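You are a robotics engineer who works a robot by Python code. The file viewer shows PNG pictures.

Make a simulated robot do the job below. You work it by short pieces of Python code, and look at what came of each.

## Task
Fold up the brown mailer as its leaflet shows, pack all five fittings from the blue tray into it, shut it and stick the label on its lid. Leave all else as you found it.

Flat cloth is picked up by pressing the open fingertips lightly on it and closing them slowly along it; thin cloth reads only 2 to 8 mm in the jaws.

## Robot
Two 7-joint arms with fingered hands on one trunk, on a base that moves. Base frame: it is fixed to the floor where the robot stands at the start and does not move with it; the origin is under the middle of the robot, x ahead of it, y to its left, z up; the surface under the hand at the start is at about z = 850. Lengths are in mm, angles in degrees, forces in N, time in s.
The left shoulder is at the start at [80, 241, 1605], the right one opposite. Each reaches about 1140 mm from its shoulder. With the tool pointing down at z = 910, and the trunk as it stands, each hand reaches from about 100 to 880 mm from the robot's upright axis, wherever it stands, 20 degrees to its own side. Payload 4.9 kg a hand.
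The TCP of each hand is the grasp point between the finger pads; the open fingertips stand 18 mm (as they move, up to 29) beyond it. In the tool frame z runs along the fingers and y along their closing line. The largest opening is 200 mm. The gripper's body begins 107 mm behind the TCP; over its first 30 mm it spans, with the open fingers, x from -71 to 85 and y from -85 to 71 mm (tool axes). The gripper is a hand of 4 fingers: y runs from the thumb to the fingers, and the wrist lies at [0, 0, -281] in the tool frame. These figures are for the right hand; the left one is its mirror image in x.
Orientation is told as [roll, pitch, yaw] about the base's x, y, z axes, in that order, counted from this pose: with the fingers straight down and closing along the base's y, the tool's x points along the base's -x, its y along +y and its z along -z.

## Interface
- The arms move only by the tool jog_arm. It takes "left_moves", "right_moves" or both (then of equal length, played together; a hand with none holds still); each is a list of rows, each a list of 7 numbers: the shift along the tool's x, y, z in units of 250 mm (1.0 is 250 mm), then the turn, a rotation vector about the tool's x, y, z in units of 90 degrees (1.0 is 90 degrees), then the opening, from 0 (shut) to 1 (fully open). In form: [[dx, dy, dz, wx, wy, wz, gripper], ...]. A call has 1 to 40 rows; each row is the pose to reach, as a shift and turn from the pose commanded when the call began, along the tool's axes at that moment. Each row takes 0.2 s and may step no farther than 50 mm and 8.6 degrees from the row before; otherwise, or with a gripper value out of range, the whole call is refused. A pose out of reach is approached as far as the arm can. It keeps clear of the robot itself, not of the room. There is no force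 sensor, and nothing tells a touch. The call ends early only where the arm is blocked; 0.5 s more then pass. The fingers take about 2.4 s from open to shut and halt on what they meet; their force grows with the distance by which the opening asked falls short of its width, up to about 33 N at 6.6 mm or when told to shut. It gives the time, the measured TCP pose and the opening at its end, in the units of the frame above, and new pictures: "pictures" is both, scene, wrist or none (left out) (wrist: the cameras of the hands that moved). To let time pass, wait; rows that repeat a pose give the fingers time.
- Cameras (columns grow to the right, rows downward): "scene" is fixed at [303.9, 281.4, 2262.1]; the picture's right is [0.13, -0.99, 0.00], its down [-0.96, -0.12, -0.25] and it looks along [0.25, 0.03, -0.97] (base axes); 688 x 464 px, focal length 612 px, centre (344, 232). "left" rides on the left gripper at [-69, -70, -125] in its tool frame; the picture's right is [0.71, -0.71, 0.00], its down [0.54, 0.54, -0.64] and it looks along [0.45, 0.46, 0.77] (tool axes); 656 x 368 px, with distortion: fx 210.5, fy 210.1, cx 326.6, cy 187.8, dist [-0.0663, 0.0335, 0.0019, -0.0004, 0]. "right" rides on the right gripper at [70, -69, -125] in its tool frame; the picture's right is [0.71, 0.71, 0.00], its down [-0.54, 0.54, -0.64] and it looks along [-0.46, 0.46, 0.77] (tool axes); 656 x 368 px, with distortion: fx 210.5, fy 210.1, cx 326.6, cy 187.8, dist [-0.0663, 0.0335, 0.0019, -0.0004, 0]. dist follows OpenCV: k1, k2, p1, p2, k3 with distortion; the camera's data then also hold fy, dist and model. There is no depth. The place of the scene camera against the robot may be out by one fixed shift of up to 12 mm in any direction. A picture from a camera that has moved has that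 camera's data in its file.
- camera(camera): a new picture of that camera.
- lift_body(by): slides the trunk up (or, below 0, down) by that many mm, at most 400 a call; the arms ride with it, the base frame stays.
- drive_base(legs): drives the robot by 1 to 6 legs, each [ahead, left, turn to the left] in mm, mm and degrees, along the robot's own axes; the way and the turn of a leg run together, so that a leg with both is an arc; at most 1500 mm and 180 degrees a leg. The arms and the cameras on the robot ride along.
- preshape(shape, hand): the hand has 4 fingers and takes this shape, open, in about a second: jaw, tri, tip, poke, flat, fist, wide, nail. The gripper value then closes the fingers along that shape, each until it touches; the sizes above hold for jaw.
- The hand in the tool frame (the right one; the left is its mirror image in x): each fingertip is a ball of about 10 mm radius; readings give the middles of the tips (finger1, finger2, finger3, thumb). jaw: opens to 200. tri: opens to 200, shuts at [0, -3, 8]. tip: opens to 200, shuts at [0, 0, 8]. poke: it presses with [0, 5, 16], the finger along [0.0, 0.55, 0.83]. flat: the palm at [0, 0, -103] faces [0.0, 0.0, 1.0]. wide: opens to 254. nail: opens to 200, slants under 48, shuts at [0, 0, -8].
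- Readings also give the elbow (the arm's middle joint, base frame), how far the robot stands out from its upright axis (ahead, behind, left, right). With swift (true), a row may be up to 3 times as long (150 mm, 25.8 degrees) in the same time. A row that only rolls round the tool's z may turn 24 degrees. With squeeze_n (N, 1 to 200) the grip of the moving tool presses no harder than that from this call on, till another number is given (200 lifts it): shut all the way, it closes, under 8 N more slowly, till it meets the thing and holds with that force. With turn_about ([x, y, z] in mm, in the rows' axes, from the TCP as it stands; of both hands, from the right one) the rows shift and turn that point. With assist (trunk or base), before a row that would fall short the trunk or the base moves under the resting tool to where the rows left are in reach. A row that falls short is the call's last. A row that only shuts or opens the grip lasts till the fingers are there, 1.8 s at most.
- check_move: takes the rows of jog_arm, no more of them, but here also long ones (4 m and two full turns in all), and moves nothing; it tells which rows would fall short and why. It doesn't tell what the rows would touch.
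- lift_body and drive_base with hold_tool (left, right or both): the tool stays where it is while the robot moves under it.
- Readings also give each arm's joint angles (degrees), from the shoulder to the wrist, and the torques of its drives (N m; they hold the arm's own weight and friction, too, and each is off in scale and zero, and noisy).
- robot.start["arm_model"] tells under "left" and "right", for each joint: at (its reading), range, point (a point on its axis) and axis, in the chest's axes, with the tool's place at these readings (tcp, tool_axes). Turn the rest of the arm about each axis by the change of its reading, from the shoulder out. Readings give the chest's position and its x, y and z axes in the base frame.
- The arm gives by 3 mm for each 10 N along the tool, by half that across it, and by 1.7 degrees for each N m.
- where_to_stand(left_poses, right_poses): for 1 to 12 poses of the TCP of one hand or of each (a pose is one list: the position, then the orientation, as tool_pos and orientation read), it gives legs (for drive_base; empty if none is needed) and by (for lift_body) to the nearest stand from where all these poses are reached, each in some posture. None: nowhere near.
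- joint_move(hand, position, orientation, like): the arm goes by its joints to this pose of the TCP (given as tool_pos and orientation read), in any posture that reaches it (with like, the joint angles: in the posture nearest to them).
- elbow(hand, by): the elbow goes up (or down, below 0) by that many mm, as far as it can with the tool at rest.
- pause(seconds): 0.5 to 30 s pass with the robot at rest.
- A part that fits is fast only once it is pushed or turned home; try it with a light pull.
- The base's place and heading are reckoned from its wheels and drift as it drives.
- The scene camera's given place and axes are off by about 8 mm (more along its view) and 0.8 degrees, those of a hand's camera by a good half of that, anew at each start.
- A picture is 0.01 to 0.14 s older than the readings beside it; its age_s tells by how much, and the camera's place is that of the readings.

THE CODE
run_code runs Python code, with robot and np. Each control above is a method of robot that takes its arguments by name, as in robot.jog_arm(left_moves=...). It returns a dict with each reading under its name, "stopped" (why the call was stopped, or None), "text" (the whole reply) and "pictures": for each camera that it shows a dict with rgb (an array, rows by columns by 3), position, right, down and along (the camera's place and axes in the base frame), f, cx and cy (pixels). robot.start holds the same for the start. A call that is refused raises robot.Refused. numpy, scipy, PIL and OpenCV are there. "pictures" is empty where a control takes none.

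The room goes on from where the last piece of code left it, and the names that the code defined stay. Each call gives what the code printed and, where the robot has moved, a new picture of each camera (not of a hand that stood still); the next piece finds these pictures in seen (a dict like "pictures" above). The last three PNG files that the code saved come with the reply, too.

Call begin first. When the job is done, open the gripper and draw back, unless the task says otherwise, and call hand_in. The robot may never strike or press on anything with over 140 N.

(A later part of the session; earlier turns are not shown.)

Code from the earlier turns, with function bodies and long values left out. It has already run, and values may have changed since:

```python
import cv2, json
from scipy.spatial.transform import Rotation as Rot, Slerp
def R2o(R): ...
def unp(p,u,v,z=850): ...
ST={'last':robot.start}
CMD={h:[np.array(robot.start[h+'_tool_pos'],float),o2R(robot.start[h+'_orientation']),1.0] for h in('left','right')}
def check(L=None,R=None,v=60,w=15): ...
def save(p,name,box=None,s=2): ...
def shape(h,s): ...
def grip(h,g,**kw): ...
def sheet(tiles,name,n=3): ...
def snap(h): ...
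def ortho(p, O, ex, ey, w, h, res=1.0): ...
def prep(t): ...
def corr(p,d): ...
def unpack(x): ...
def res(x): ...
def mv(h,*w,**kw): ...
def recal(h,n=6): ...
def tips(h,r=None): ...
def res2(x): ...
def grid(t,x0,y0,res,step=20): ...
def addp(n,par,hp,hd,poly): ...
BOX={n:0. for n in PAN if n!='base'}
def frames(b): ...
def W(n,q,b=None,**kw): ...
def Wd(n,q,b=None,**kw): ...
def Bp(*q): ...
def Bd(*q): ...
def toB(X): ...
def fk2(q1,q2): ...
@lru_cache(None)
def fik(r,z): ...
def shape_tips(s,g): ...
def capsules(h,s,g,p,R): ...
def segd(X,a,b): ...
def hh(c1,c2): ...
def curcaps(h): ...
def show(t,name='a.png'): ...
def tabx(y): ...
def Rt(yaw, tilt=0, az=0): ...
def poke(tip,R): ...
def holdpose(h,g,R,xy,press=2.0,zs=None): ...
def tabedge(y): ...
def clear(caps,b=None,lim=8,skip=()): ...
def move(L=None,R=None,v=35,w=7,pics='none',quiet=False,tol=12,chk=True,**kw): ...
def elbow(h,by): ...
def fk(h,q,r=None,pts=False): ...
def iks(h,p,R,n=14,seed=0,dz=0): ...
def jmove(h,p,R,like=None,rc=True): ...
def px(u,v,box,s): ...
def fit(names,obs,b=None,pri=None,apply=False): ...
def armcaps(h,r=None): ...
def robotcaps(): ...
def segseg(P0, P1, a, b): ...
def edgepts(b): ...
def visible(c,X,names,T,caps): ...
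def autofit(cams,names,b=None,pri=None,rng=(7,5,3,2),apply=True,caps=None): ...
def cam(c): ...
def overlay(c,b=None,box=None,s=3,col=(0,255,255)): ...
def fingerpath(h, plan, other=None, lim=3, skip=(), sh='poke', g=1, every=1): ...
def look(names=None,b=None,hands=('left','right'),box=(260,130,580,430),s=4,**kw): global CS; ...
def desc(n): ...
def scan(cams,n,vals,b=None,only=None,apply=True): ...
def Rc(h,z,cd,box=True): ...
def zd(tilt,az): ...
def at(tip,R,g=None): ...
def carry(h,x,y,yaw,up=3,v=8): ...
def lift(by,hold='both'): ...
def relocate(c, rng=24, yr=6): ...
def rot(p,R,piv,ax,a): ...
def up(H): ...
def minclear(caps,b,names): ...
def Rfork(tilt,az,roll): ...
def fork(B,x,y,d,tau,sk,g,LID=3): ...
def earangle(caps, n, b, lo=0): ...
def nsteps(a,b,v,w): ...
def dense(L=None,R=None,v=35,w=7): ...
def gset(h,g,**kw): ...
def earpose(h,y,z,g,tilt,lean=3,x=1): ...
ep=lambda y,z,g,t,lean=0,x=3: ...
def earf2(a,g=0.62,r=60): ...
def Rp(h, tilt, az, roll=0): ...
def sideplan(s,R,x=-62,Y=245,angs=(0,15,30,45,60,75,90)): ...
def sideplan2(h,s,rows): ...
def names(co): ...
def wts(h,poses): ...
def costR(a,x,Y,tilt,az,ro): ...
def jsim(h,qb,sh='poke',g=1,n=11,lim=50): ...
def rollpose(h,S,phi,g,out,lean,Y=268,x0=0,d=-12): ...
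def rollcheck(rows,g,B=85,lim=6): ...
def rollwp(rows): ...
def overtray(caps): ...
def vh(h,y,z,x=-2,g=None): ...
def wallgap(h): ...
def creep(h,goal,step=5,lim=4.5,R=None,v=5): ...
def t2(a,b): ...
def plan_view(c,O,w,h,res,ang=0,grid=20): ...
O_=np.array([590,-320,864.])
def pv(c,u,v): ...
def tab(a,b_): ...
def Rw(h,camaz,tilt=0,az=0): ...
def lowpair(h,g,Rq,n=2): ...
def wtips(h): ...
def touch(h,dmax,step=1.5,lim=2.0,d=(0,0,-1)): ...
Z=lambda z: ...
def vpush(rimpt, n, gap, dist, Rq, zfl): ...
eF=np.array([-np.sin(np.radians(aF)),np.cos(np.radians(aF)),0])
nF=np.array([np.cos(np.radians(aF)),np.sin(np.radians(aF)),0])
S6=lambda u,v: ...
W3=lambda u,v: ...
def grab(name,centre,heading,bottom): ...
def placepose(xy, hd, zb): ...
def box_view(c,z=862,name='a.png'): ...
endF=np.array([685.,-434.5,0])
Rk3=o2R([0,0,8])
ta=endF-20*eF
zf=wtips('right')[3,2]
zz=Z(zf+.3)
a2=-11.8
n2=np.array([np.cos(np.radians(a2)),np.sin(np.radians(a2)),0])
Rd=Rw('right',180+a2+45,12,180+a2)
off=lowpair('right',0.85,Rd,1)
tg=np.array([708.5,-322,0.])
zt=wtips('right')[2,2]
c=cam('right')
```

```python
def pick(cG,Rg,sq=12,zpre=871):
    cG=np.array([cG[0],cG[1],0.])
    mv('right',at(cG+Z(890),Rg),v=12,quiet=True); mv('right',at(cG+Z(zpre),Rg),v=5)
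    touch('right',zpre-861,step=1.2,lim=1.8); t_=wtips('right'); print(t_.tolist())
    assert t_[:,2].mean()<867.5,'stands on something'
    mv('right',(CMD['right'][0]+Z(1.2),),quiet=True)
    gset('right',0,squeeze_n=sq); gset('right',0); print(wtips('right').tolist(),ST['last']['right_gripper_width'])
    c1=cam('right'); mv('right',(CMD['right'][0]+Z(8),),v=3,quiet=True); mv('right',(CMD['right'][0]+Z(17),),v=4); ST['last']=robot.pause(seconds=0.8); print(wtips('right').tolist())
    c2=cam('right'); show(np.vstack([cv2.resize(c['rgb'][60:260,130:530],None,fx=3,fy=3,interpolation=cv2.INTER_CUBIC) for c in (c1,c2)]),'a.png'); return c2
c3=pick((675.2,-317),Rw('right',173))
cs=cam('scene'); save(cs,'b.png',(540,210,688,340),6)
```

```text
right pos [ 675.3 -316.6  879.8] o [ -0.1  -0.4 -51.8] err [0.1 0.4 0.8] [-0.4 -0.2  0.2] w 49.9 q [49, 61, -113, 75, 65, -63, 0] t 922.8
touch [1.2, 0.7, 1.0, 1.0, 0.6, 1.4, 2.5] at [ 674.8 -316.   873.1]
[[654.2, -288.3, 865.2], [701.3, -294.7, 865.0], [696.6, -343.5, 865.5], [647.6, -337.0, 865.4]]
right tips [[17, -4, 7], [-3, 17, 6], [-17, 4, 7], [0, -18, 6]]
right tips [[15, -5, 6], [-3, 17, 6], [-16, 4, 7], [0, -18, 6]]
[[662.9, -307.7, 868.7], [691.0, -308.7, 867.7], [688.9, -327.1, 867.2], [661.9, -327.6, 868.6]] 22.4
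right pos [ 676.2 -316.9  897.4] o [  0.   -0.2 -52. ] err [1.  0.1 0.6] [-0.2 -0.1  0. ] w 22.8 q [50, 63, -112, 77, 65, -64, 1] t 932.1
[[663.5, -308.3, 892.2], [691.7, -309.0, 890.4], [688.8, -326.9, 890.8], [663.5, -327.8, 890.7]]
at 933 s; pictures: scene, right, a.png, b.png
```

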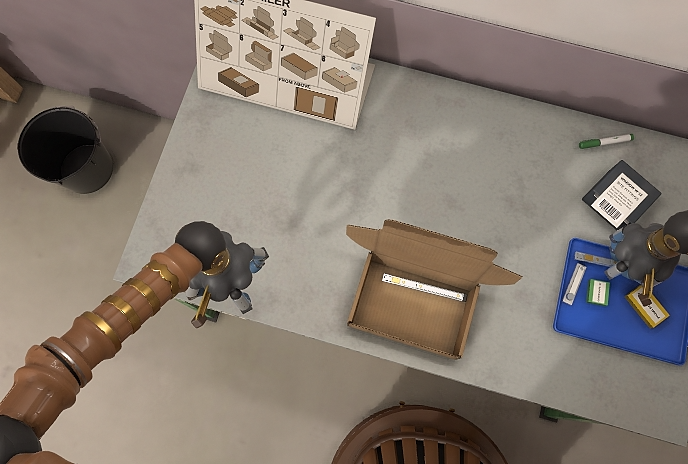

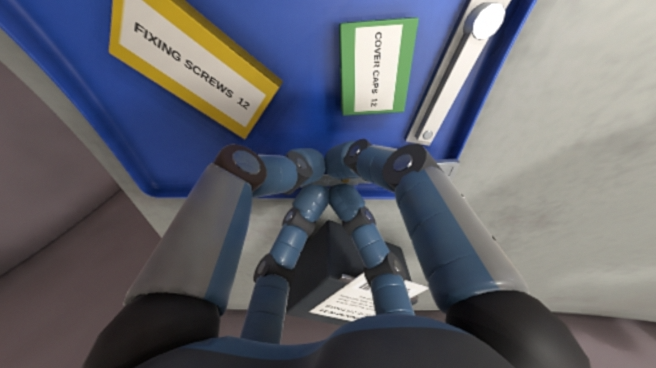

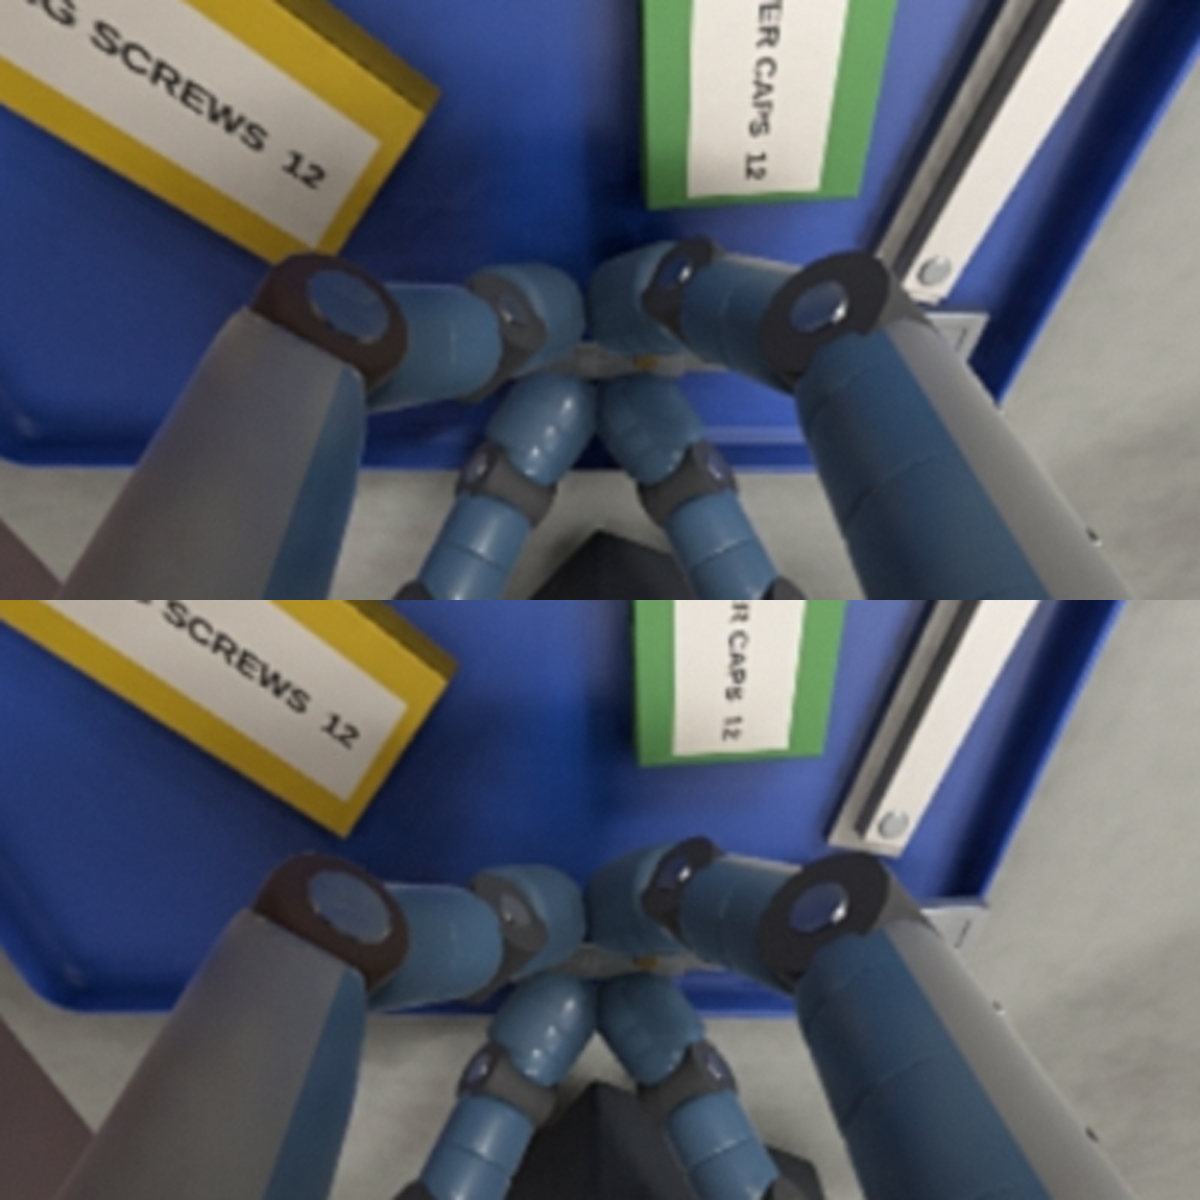

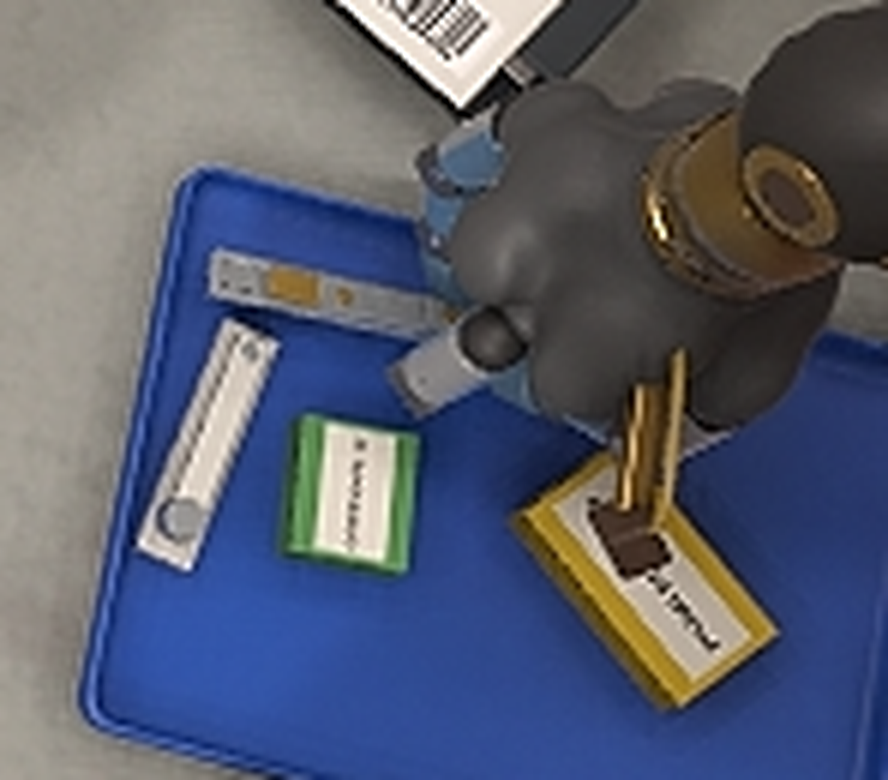

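```python
E_=unp(cs,540+212/6-.42,210+272/6-.42,884); Xr=unp(cs,540+346/6-.42,210+296/6-.42,887); Xr2=unp(cs,540+452/6-.42,210+318/6-.42,889)
d_=(Xr2-E_)*[1,1,0]; d_/=np.linalg.norm(d_); hd=np.degrees(np.arctan2(d_[0],-d_[1])); print(E_,Xr,Xr2,hd,E_+100*d_)
cc=np.array([676.8,(E_+100*d_)[1],886]); grab('stay2',cc,hd,879)
P1=placepose((0,-300),0,955); P2=placepose((5,0),0,955); P3=placepose((5,0),0,875); P4=placepose((5,0),0,853)
mv('right',(CMD['right'][0]+Z(50),),P1,P2,v=14,w=3)
box_view(cam('scene'),958,'b.png'); save(cam('right'),'a.png',(60,0,600,300),2)
```

```text
[ 683.31734969 -213.41277694  884.        ] [ 679.94850653 -264.16115107  887.        ] [ 676.20263785 -304.2073208   889.        ] -4.480573869203896 [ 675.50524104 -313.10716474  884.        ]
right pos [514.3 148.1 972.5] o [ -0.1  -0.2 -57.2] err [-0.4  0.1 -0.3] [-0.2 -0.  -0.1] w 22.2 q [9, 52, -96, 89, 52, -85, 51] t 943.1
at 943 s; pictures: scene, right, b.png, a.png
```

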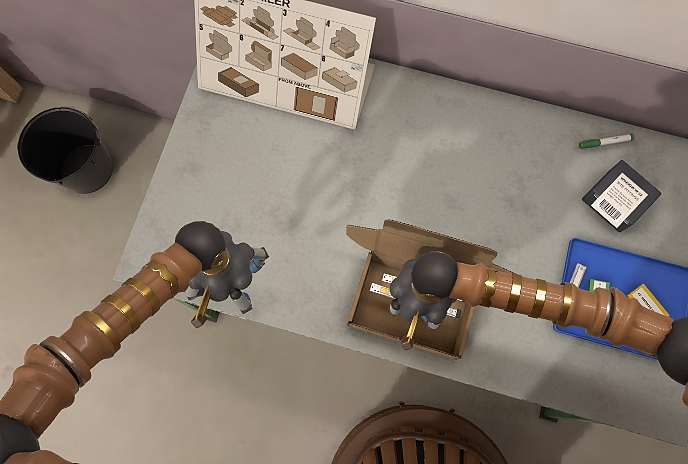

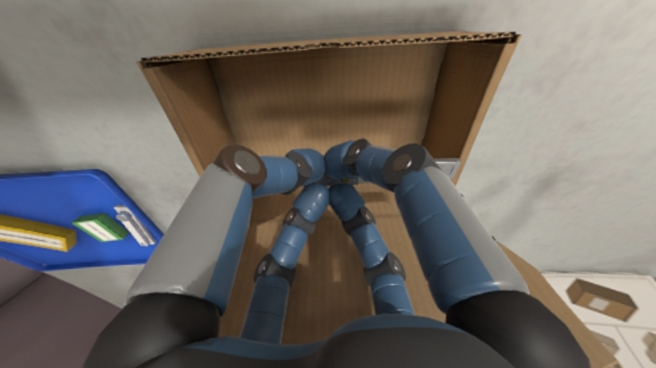

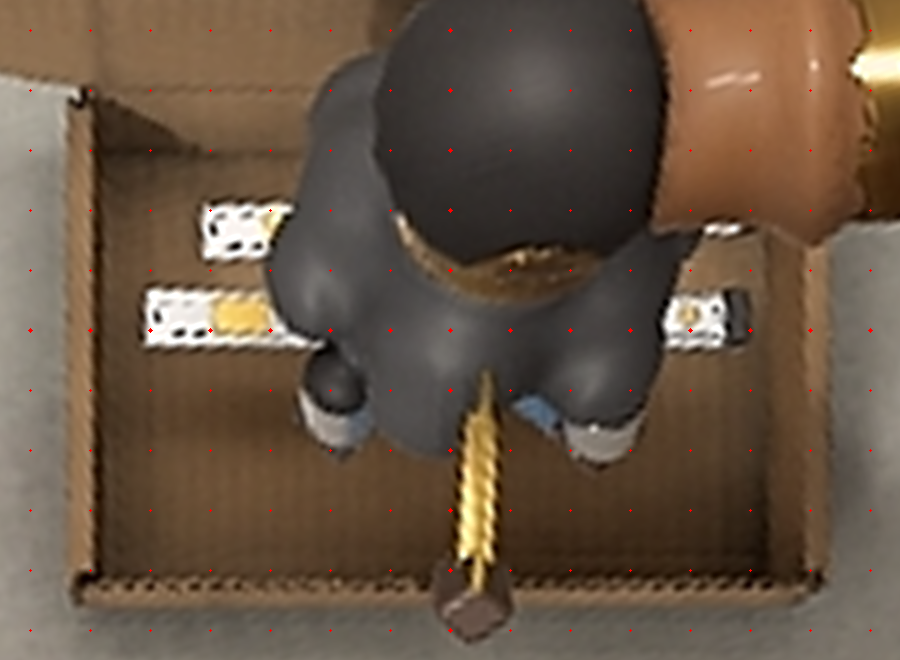

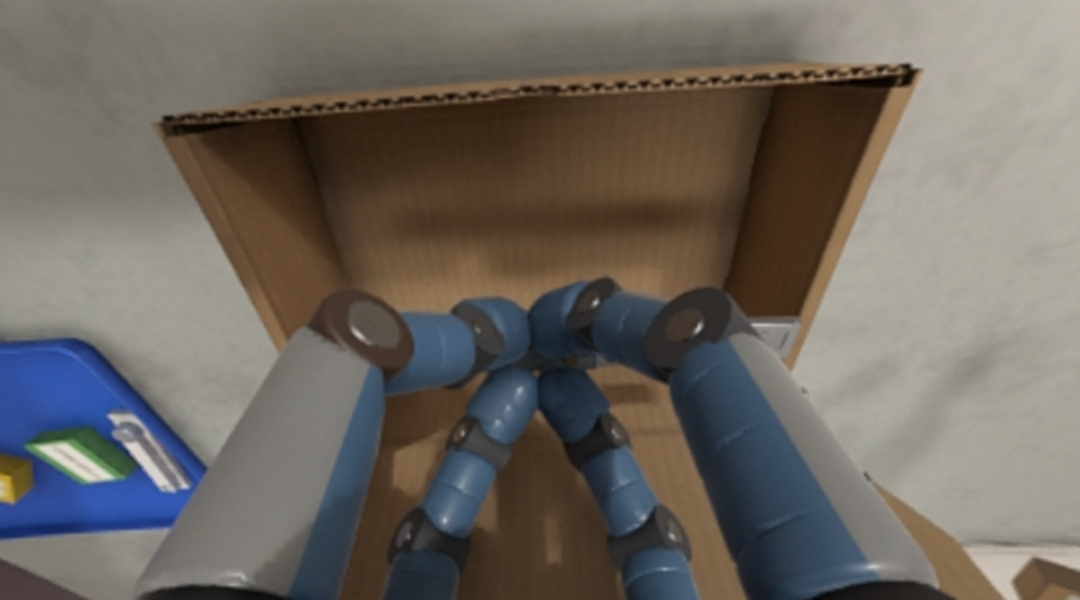

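```python
def setdown(P3,P4,gopen,up=28):
    mv('right',P3,v=10,quiet=True); mv('right',(P4[0]+Z(6),),v=5)
    touch('right',10,step=1.5,lim=1.8); print(wtips('right').tolist())
    gset('right',gopen,squeeze_n=200); gset('right',gopen)
    mv('right',(CMD['right'][0]+Z(up),),v=6)
setdown(P3,P4,0.25)
gset('right',0); Rb0=Rc('right',[0,0,-1],[-1,0,0])
print(clear(capsules('right','jaw',0,*at(Bp(20,0,14),Rb0)[:2]),BOX,8,('base','table')),clear(capsules('right','jaw',0,*at(Bp(-23,0,14),Rb0)[:2]),BOX,8,('base','table')))
mv('right',at(Bp(-23,-4,40),Rb0),at(Bp(-23,-4,18),Rb0),v=7)
touch('right',6,step=1.2,lim=1.7); zt=wtips('right')[:,2].mean()-BOX['z']+0.8; print(zt)
assert zt<16.5
mv('right',at(Bp(-23,-4,zt),Rb0),at(Bp(20,-4,zt),Rb0),v=3.5)
mv('right',at(Bp(14,-4,zt+3),Rb0),at(Bp(-10,0,125),Rb0),at(Bp(-10,-280,125),Rb0),v=22)
b=look(['x','y','yaw'],{},hands=('left',),box=(260,130,600,430),s=3)
box_view(cam('scene'),name='b.png')
```

```text
right pos [516.2 147.5 876.5] o [  0.   -0.2 -57.2] err [ 1.5 -0.5 -0.3] [-0.2 -0.1 -0.1] w 22.2 q [6, 48, -98, 77, 49, -76, 47] t 946.1
touch [-0.0, 0.3, -0.0, 1.3, 2.7] at [515.6 148.1 872. ]
[[502.4, 156.6, 866.9], [531.5, 154.5, 865.5], [528.7, 137.4, 866.8], [501.5, 139.3, 865.9]]
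right tips [[32, 0, 7], [-1, 32, 7], [-31, 0, 8], [-1, -31, 7]]
right tips [[35, 0, 8], [-1, 34, 9], [-35, 0, 8], [0, -36, 10]]
right pos [514.8 148.8 898.9] o [  0.   -0.1 -57.2] err [0.1 0.8 1.6] [-0.1 -0.1 -0.1] w 48.4 q [7, 49, -98, 80, 49, -78, 48] t 952.4
right tips [[10, 1, 10], [0, 10, 8], [-10, 1, 10], [0, -7, 9]]
{'palm/LID': 1.7} {}
right pos [487.8 153.4 877.7] o [ -0.2  -0.2 -54.4] err [-0.6  0.9  0.2] [-0.3  0.   0.2] w 0.2 q [6, 47, -100, 80, 48, -76, 47] t 956.8
touch [1.3, -0.3, 0.3, 1.4, 2.5] at [488.8 152.4 874. ]
14.925
right pos [529.6 145.2 874.5] o [ -0.2  -0.2 -54.4] err [-1.2 -0.1  0.1] [-0.3  0.   0.2] w 0.2 q [6, 48, -98, 75, 50, -75, 42] t 962.2
right pos [ 455.  -121.9  985.1] o [  0.   -0.1 -54.4] err [-0.1 -0.1  0.6] [-0.1 -0.1  0.2] w 0.2 q [52, 59, -120, 119, 48, -82, 43] t 966.3
{'x': '512.5±0.3', 'y': '152.4±0.3', 'yaw': '-9.5±0.1'} n [450, 180] med 0.76
at 966 s; pictures: scene, right, a.png, b.png
```

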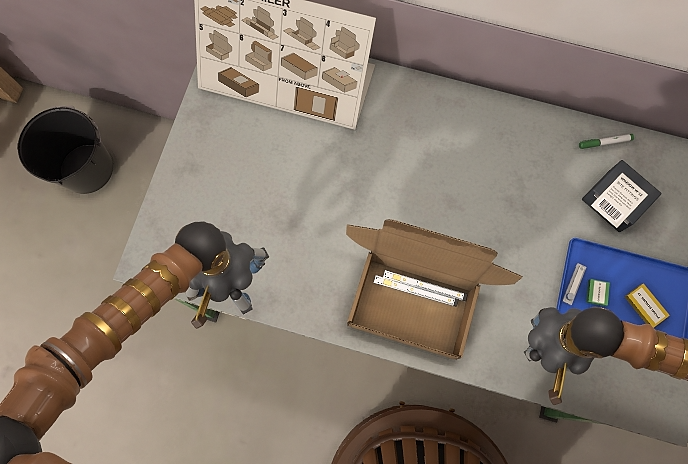

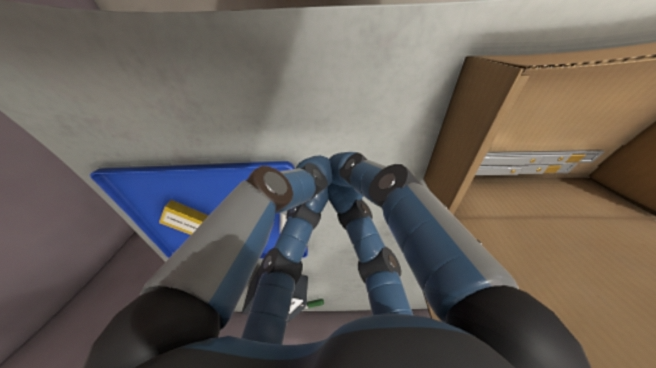

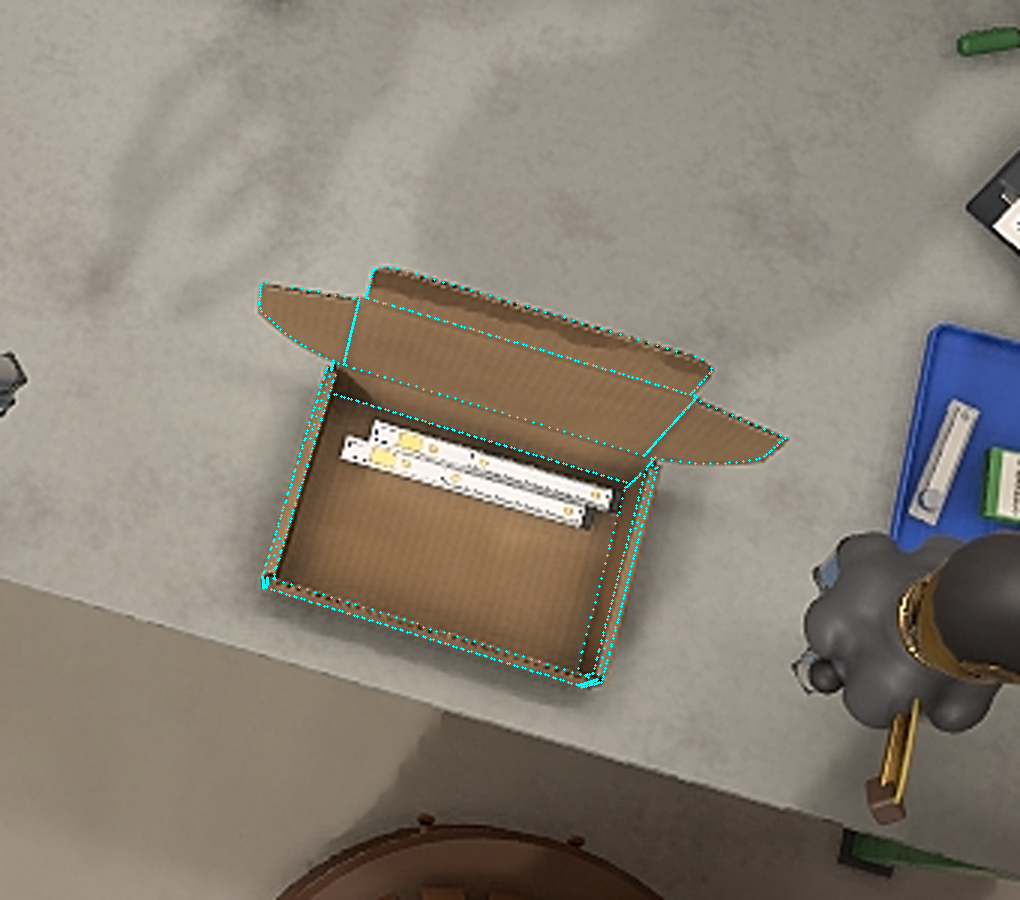

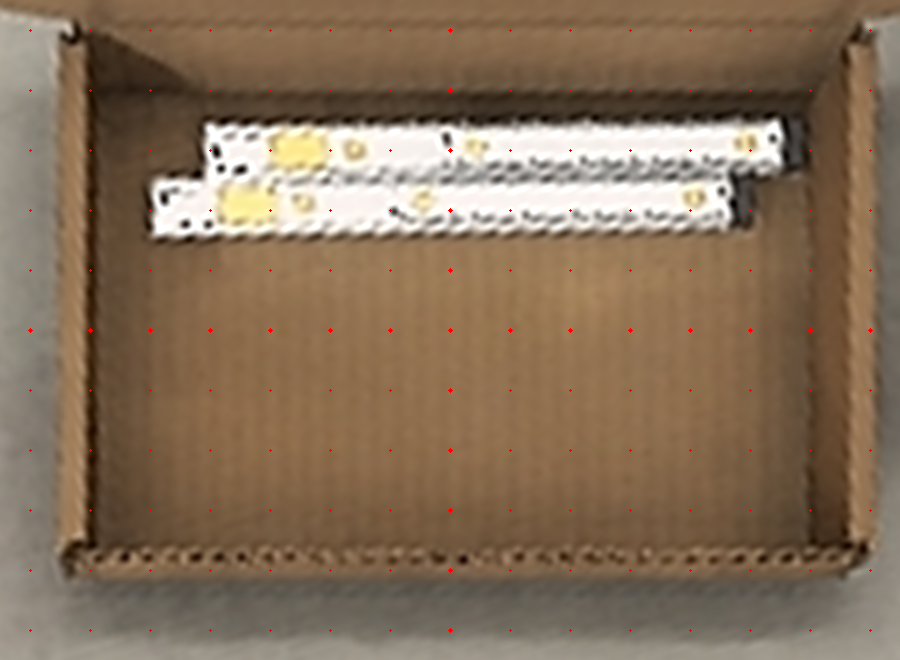

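```python
c=cam('scene')
save(c,'s.png',(0,0,688,464),2)
```

```text
at 966 s; pictures: s.png
```

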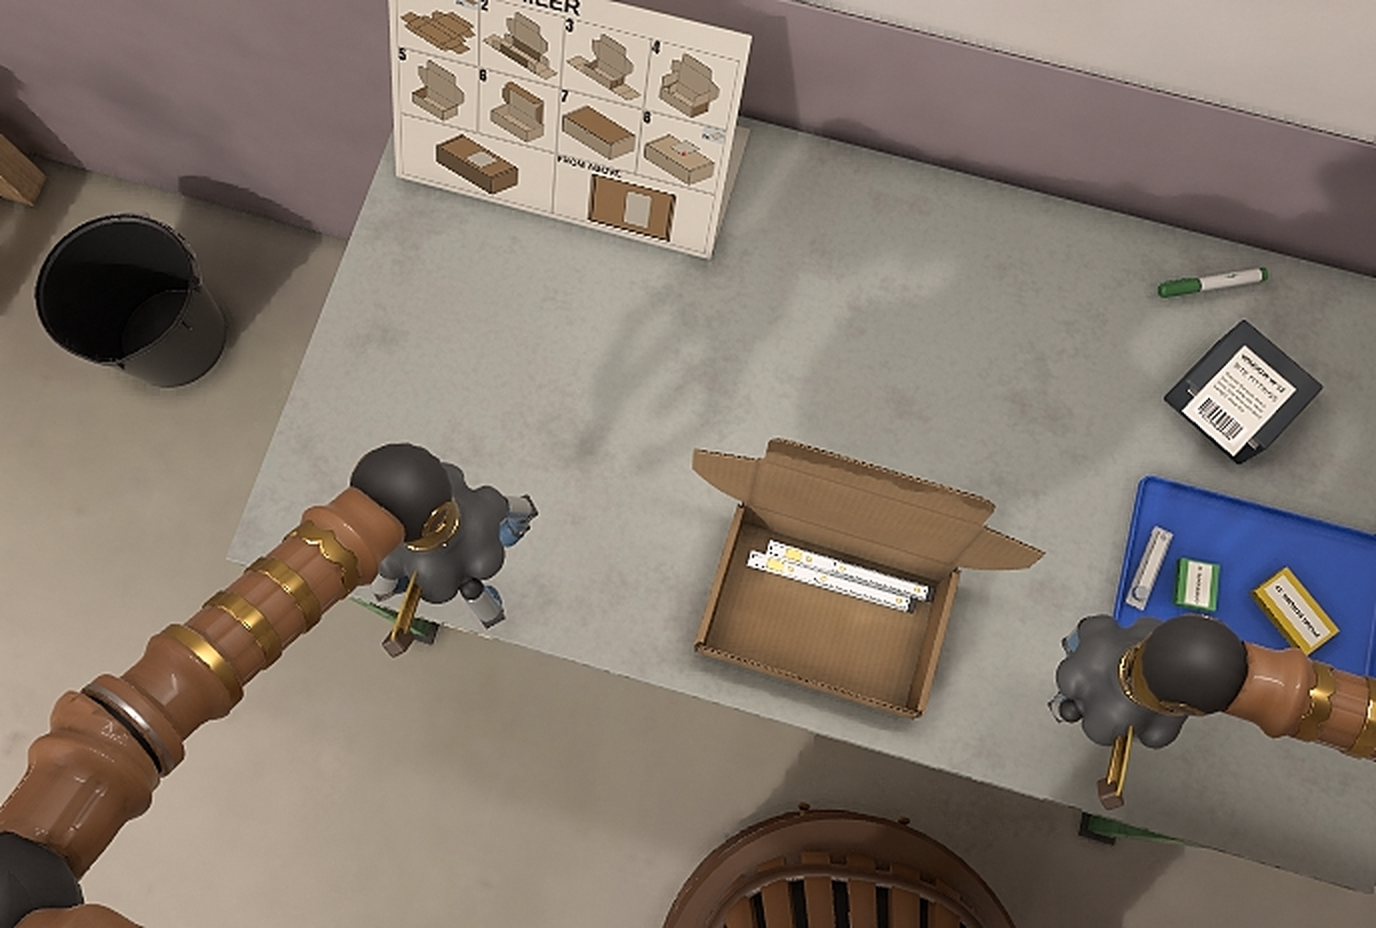

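```python
cY=np.array([591.5,-387,0])
for ca in (130.7,220.7):
    Rg=Rw('right',ca); print(ca,R2o(Rg).round(1))
    Rz=Rot.from_euler('z',39.8,degrees=True).as_matrix()
    q=Bp(-4,48,0); q[2]=866
    check(R=[at(cY+Z(960),Rg,0.55),at(cY+Z(866),Rg),at(cY+Z(970),Rg),at(Bp(0,-300,0)*[1,1,0]+Z(970),Rz@Rg),at(q*[1,1,0]+Z(970),Rz@Rg),at(q,Rz@Rg)])
    for g in (0.4,0.45,0.5):
        print(g,clear(capsules('right','jaw',g,*at(q,Rz@Rg)[:2]),BOX,8,('base','table')))
```

```text
130.7 [  0.    0.  -94.3]
every row is in reach
right fingertips at the last pose, as now bent (base frame): [[511.0, 209.0, 865.0], [524.0, 206.0, 866.0], [523.0, 193.0, 865.0], [511.0, 196.0, 866.0]]
0.4 {'f1a/TL': 6.5, 'f2a/TL': 6.5, 'f1a/IL': 4.4, 'f1b/IL': 5.4, 'f2a/IL': 4.5, 'f2b/IL': 5.5}
0.45 {'f1a/F': 7.4, 'tha/F': 7.4, 'f1a/eFL': 6.7, 'f1b/eFL': 7.7, 'f2a/eBL': 6.7, 'f2b/eBL': 7.7, 'f1a/TL': 4.5, 'f1b/TL': 5.9, 'f2a/TL': 4.5, 'f2b/TL': 5.9, 'f1a/IL': 2.6, 'f1b/IL': 3.6, 'f2a/IL': 2.5, 'f2b/IL': 3.5}
0.5 {'f1a/F': 5.7, 'f1b/F': 6.7, 'tha/F': 5.7, 'thb/F': 6.7, 'f1a/eFL': 5.0, 'f1b/eFL': 6.0, 'f2a/eBL': 5.0, 'f2b/eBL': 6.0, 'f1a/TL': 2.6, 'f1b/TL': 3.8, 'f2a/TL': 2.6, 'f2b/TL': 3.8, 'f1a/IL': 0.9, 'f1b/IL': 1.9, 'f1tip/IL': 7.8, 'f2a/IL': 1.0, 'f2b/IL': 2.0, 'f2tip/IL': 7.9}
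220.7 [ 0.   0.  -4.3]
every row is in reach
right fingertips at the last pose, as now bent (base frame): [[508.0, 195.0, 865.0], [511.0, 209.0, 866.0], [524.0, 207.0, 865.0], [520.0, 195.0, 866.0]]
0.4 {'f2a/TL': 6.5, 'f3a/TL': 6.5, 'f2a/IL': 4.4, 'f2b/IL': 5.4, 'f3a/IL': 4.5, 'f3b/IL': 5.5}
0.45 {'f1a/F': 7.4, 'f2a/F': 7.4, 'f2a/eFL': 6.7, 'f2b/eFL': 7.7, 'f3a/eBL': 6.7, 'f3b/eBL': 7.7, 'f2a/TL': 4.5, 'f2b/TL': 5.9, 'f3a/TL': 4.5, 'f3b/TL': 5.9, 'f2a/IL': 2.6, 'f2b/IL': 3.6, 'f3a/IL': 2.5, 'f3b/IL': 3.5}
0.5 {'f1a/F': 5.7, 'f1b/F': 6.7, 'f2a/F': 5.7, 'f2b/F': 6.7, 'f2a/eFL': 5.0, 'f2b/eFL': 6.0, 'f3a/eBL': 5.0, 'f3b/eBL': 6.0, 'f2a/TL': 2.6, 'f2b/TL': 3.8, 'f3a/TL': 2.6, 'f3b/TL': 3.8, 'f2a/IL': 0.9, 'f2b/IL': 1.9, 'f2tip/IL': 7.8, 'f3a/IL': 1.0, 'f3b/IL': 2.0, 'f3tip/IL': 7.9}
at 966 s; pictures: scene
```

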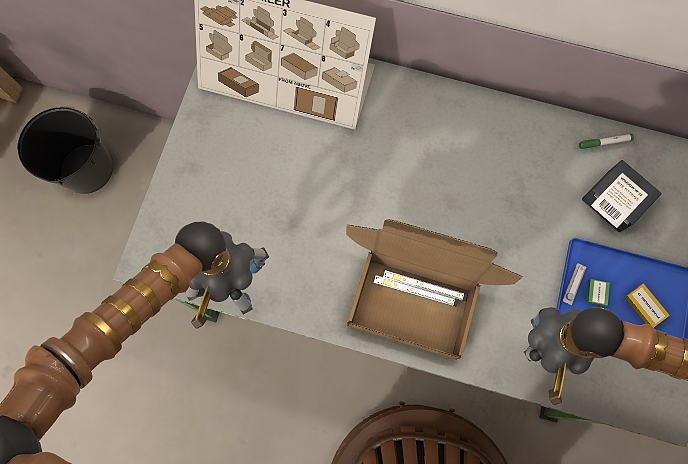

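```python
Rg=Rw('right',130.7)
mv('right',at(np.array([520,-260,990.]),Rg,0.3),at(cY+Z(960),Rg,0.55),at(cY+Z(925),Rg),v=25)
c=cam('right'); show(plan_view(c,np.array([590,-360,871.]),1100,960,1/3),'a.png'); print(wtips('right'))
```

```text
right pos [ 591.2 -387.2  933.8] o [ -0.2   0.2 -94.1] err [-0.3 -0.2  0.8] [0.2 0.2 0.2] w 109.7 q [69, 60, -112, 94, 58, -73, 39] t 969.8
[[ 596.3 -323.1  926.5]
 [ 656.3 -391.6  925.2]
 [ 587.  -451.5  925.2]
 [ 526.4 -382.5  926.7]]
at 970 s; pictures: scene, right, a.png
```

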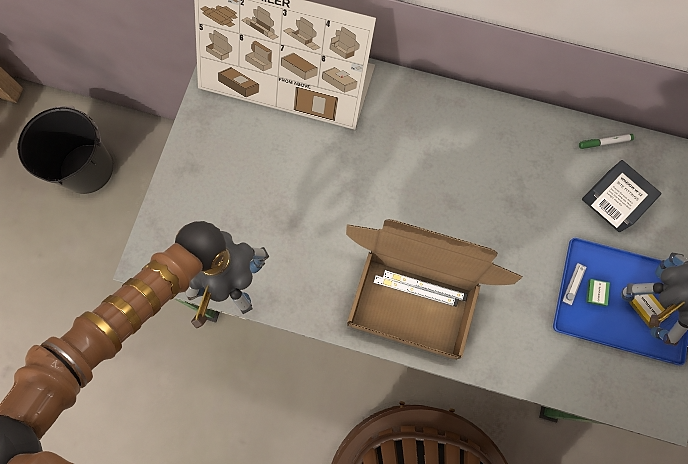

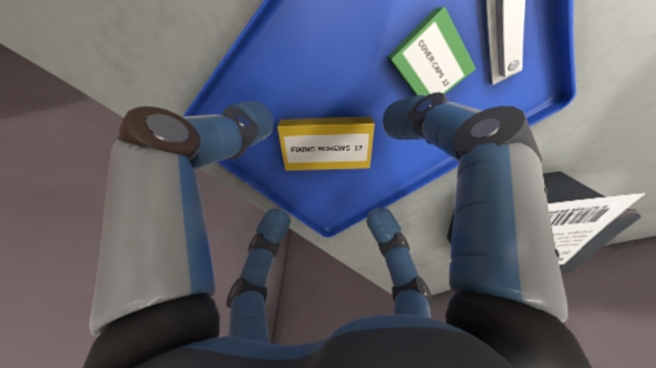

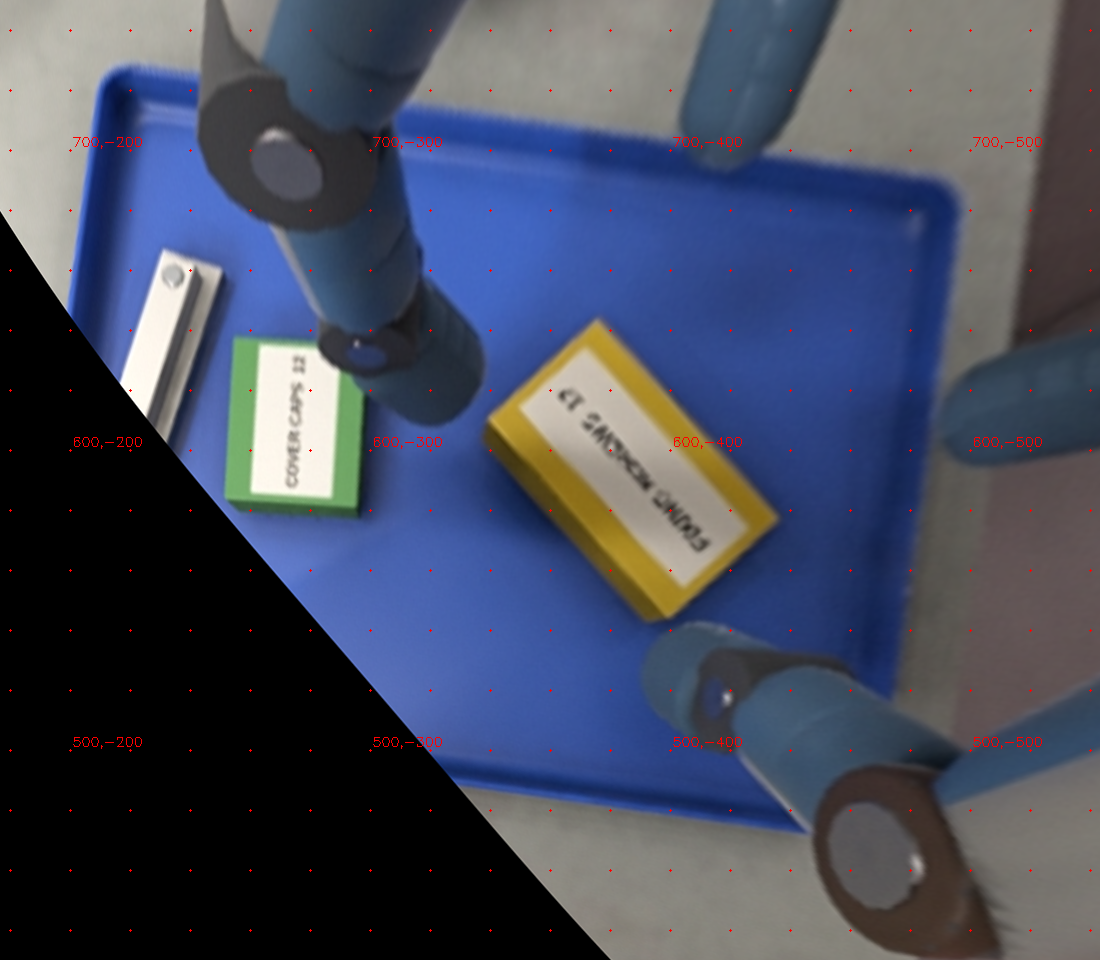

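```python
cY=np.array([593,-387.5,0]); Rg=Rw('right',131.5)
mv('right',at(cY+Z(920),Rg,0.5),v=10,quiet=True); gset('right',0.5)
c2=pick(cY,Rg,sq=12)
```

```text
right tips [[59, 0, 8], [1, 60, 8], [-59, 0, 8], [1, -60, 8]]
right pos [ 592.1 -387.1  879.7] o [ -0.3   0.2 -93.6] err [-0.9  0.4  0.7] [ 0.2  0.3 -0.1] w 99.8 q [67, 57, -114, 86, 56, -68, 36] t 973.0
touch [0.5, 1.1, 1.3, -0.1, 0.5, 1.3, 2.5] at [ 593.2 -387.2  873.1]
[[596.7, -328.5, 864.8], [652.3, -391.8, 864.6], [589.1, -447.8, 864.9], [533.6, -382.5, 864.6]]
right tips [[43, -3, 6], [-2, 43, 6], [-43, 4, 6], [0, -42, 8]]
right tips [[43, -2, 8], [-2, 43, 7], [-42, 3, 7], [0, -42, 8]]
[[593.6, -344.1, 864.2], [635.3, -392.3, 864.5], [592.7, -429.6, 865.2], [550.3, -384.6, 864.2]] 72.8
right pos [ 592.4 -388.   897.5] o [ -0.1   0.  -93.6] err [-0.6 -0.5  0.7] [ 0.   0.1 -0.1] w 72.3 q [68, 58, -113, 89, 56, -70, 37] t 982.4
[[593.0, -344.6, 890.4], [635.9, -392.4, 890.5], [592.5, -430.2, 890.7], [548.7, -384.7, 890.3]]
at 983 s; pictures: scene, right, a.png
```

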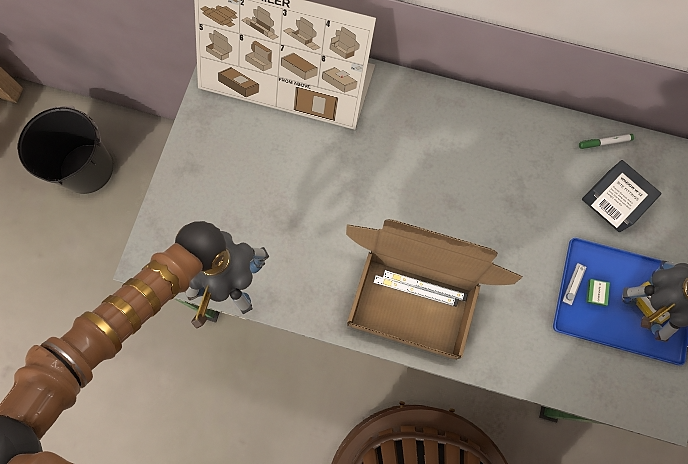

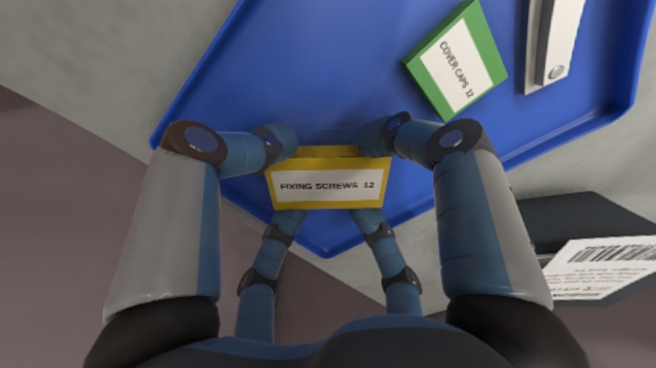

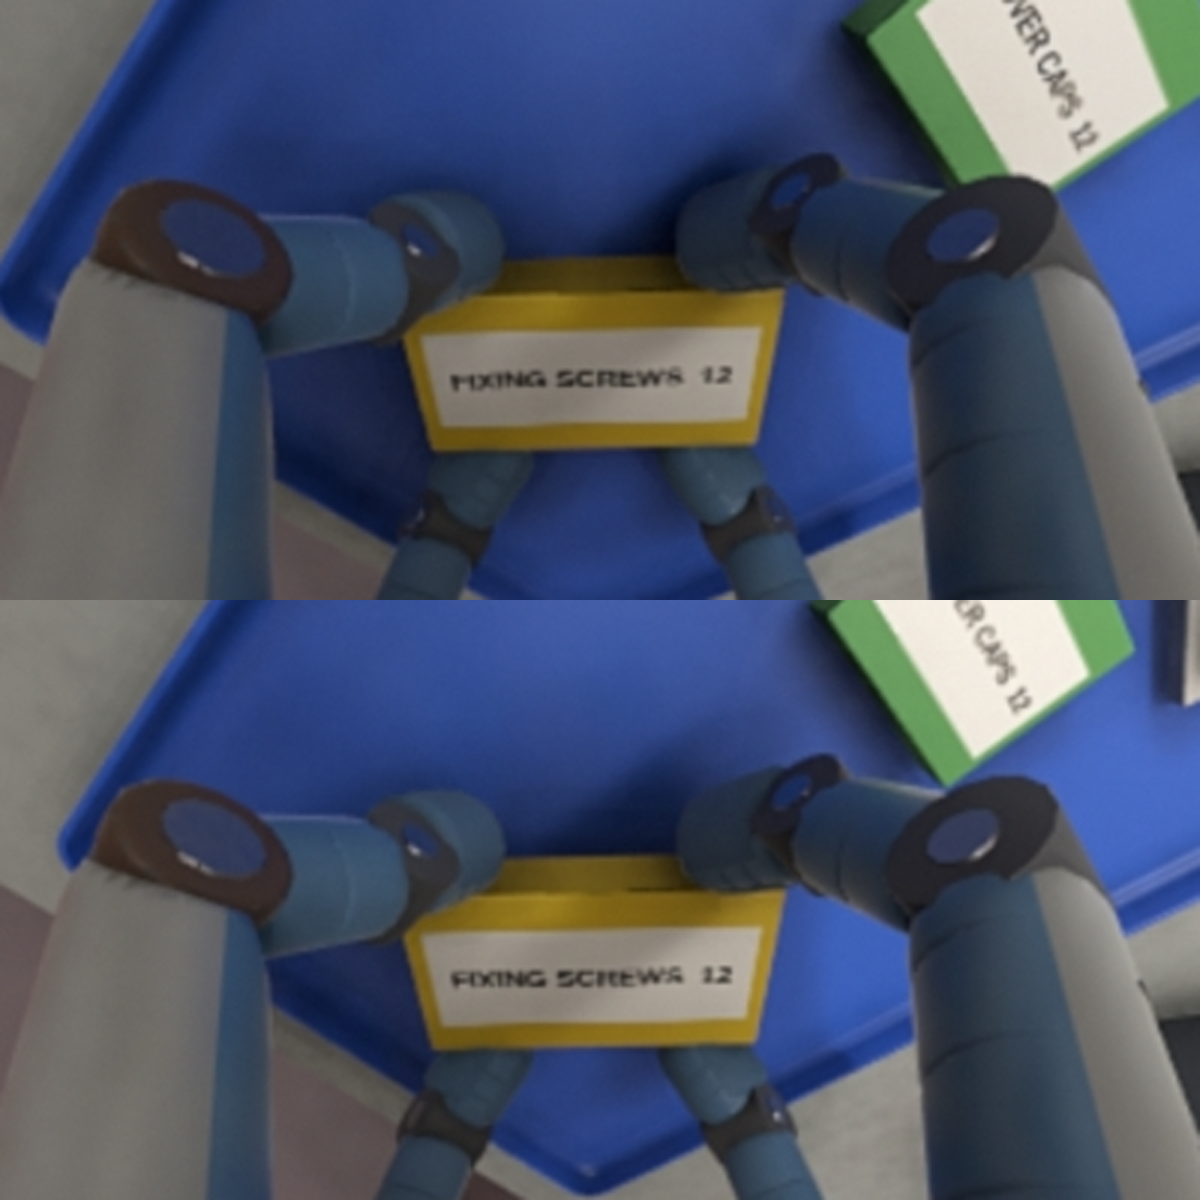

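```python
grab('yellow',(593,-387.5,890),41.5,853.5+25)
P1=(CMD['right'][0]*[1,1,0]+Z(975),); P2=placepose((0,-300),90,955); P3=placepose((-9,42),90,955); P4=placepose((-9,42),90,853.5)
mv('right',P1,P2,P3,v=20)
for g in (0.33,0.42): print(g,clear(capsules('right','jaw',g,*P4),BOX,8,('base','table')))
c=cam('right'); box_view(c,860,'a.png')
```

```text
right pos [510.3 194.8 974.3] o [ -0.1   0.  -54.6] err [-0.2 -0.5  1. ] [-0.1  0.1 -0.1] w 72.2 q [2, 52, -92, 84, 52, -85, 49] t 991.0
0.33 {'f1a/F': 7.2, 'tha/F': 7.2}
0.42 {'f1a/F': 3.5, 'f1b/F': 4.5, 'tha/F': 3.5, 'thb/F': 4.5}
at 991 s; pictures: scene, right, a.png
```

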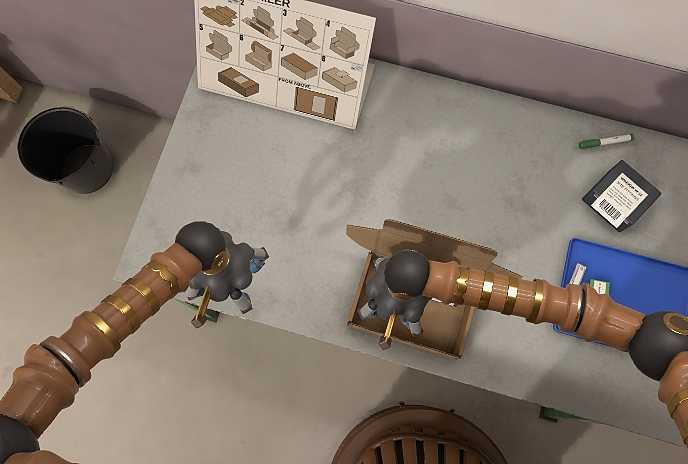

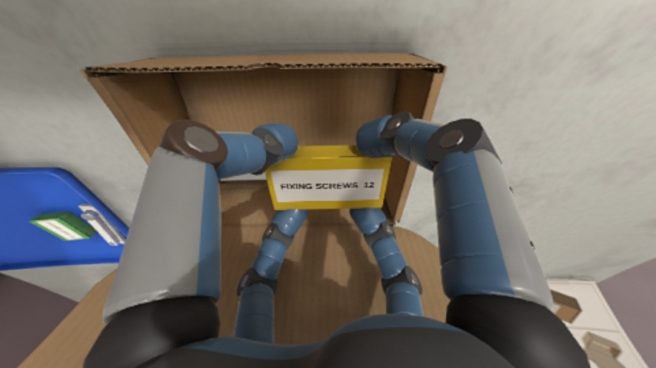

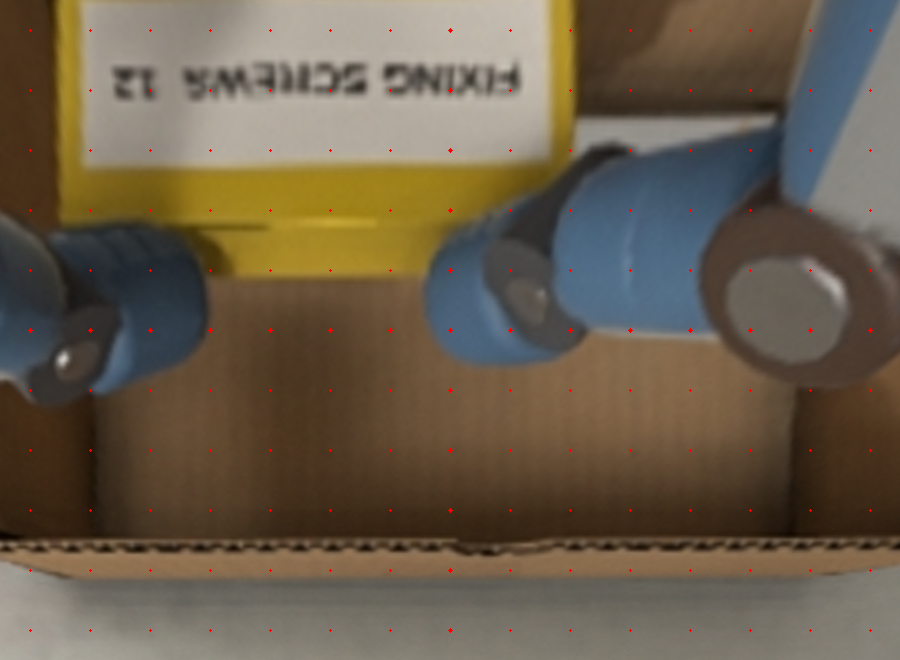

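```python
setdown(P3,P4,0.42)
c=cam('right'); save(c,'a.png',(130,20,530,280),3)
```

```text
right pos [509.5 195.4 878.4] o [ -0.1   0.  -54.4] err [-1.   0.1  0.6] [-0.1  0.1  0.1] w 72.2 q [-2, 48, -93, 72, 50, -75, 45] t 996.3
touch [0.8, -0.4, 0.5, 0.7, 1.7, 3.3] at [511.8 194.3 872.1]
[[485.0, 228.3, 865.1], [548.4, 218.2, 865.4], [538.6, 161.6, 865.6], [476.9, 169.7, 864.3]]
right tips [[44, -2, 7], [-3, 44, 6], [-44, 2, 5], [0, -46, 6]]
right tips [[53, 1, 9], [0, 54, 9], [-53, -1, 9], [0, -53, 8]]
right pos [509.8 194.9 897.8] o [ -0.1   0.  -54.5] err [-0.7 -0.4  1. ] [-0.1  0.1 -0. ] w 84.9 q [-1, 49, -94, 75, 50, -77, 46] t 1003.2
at 1003 s; pictures: scene, right, a.png
```

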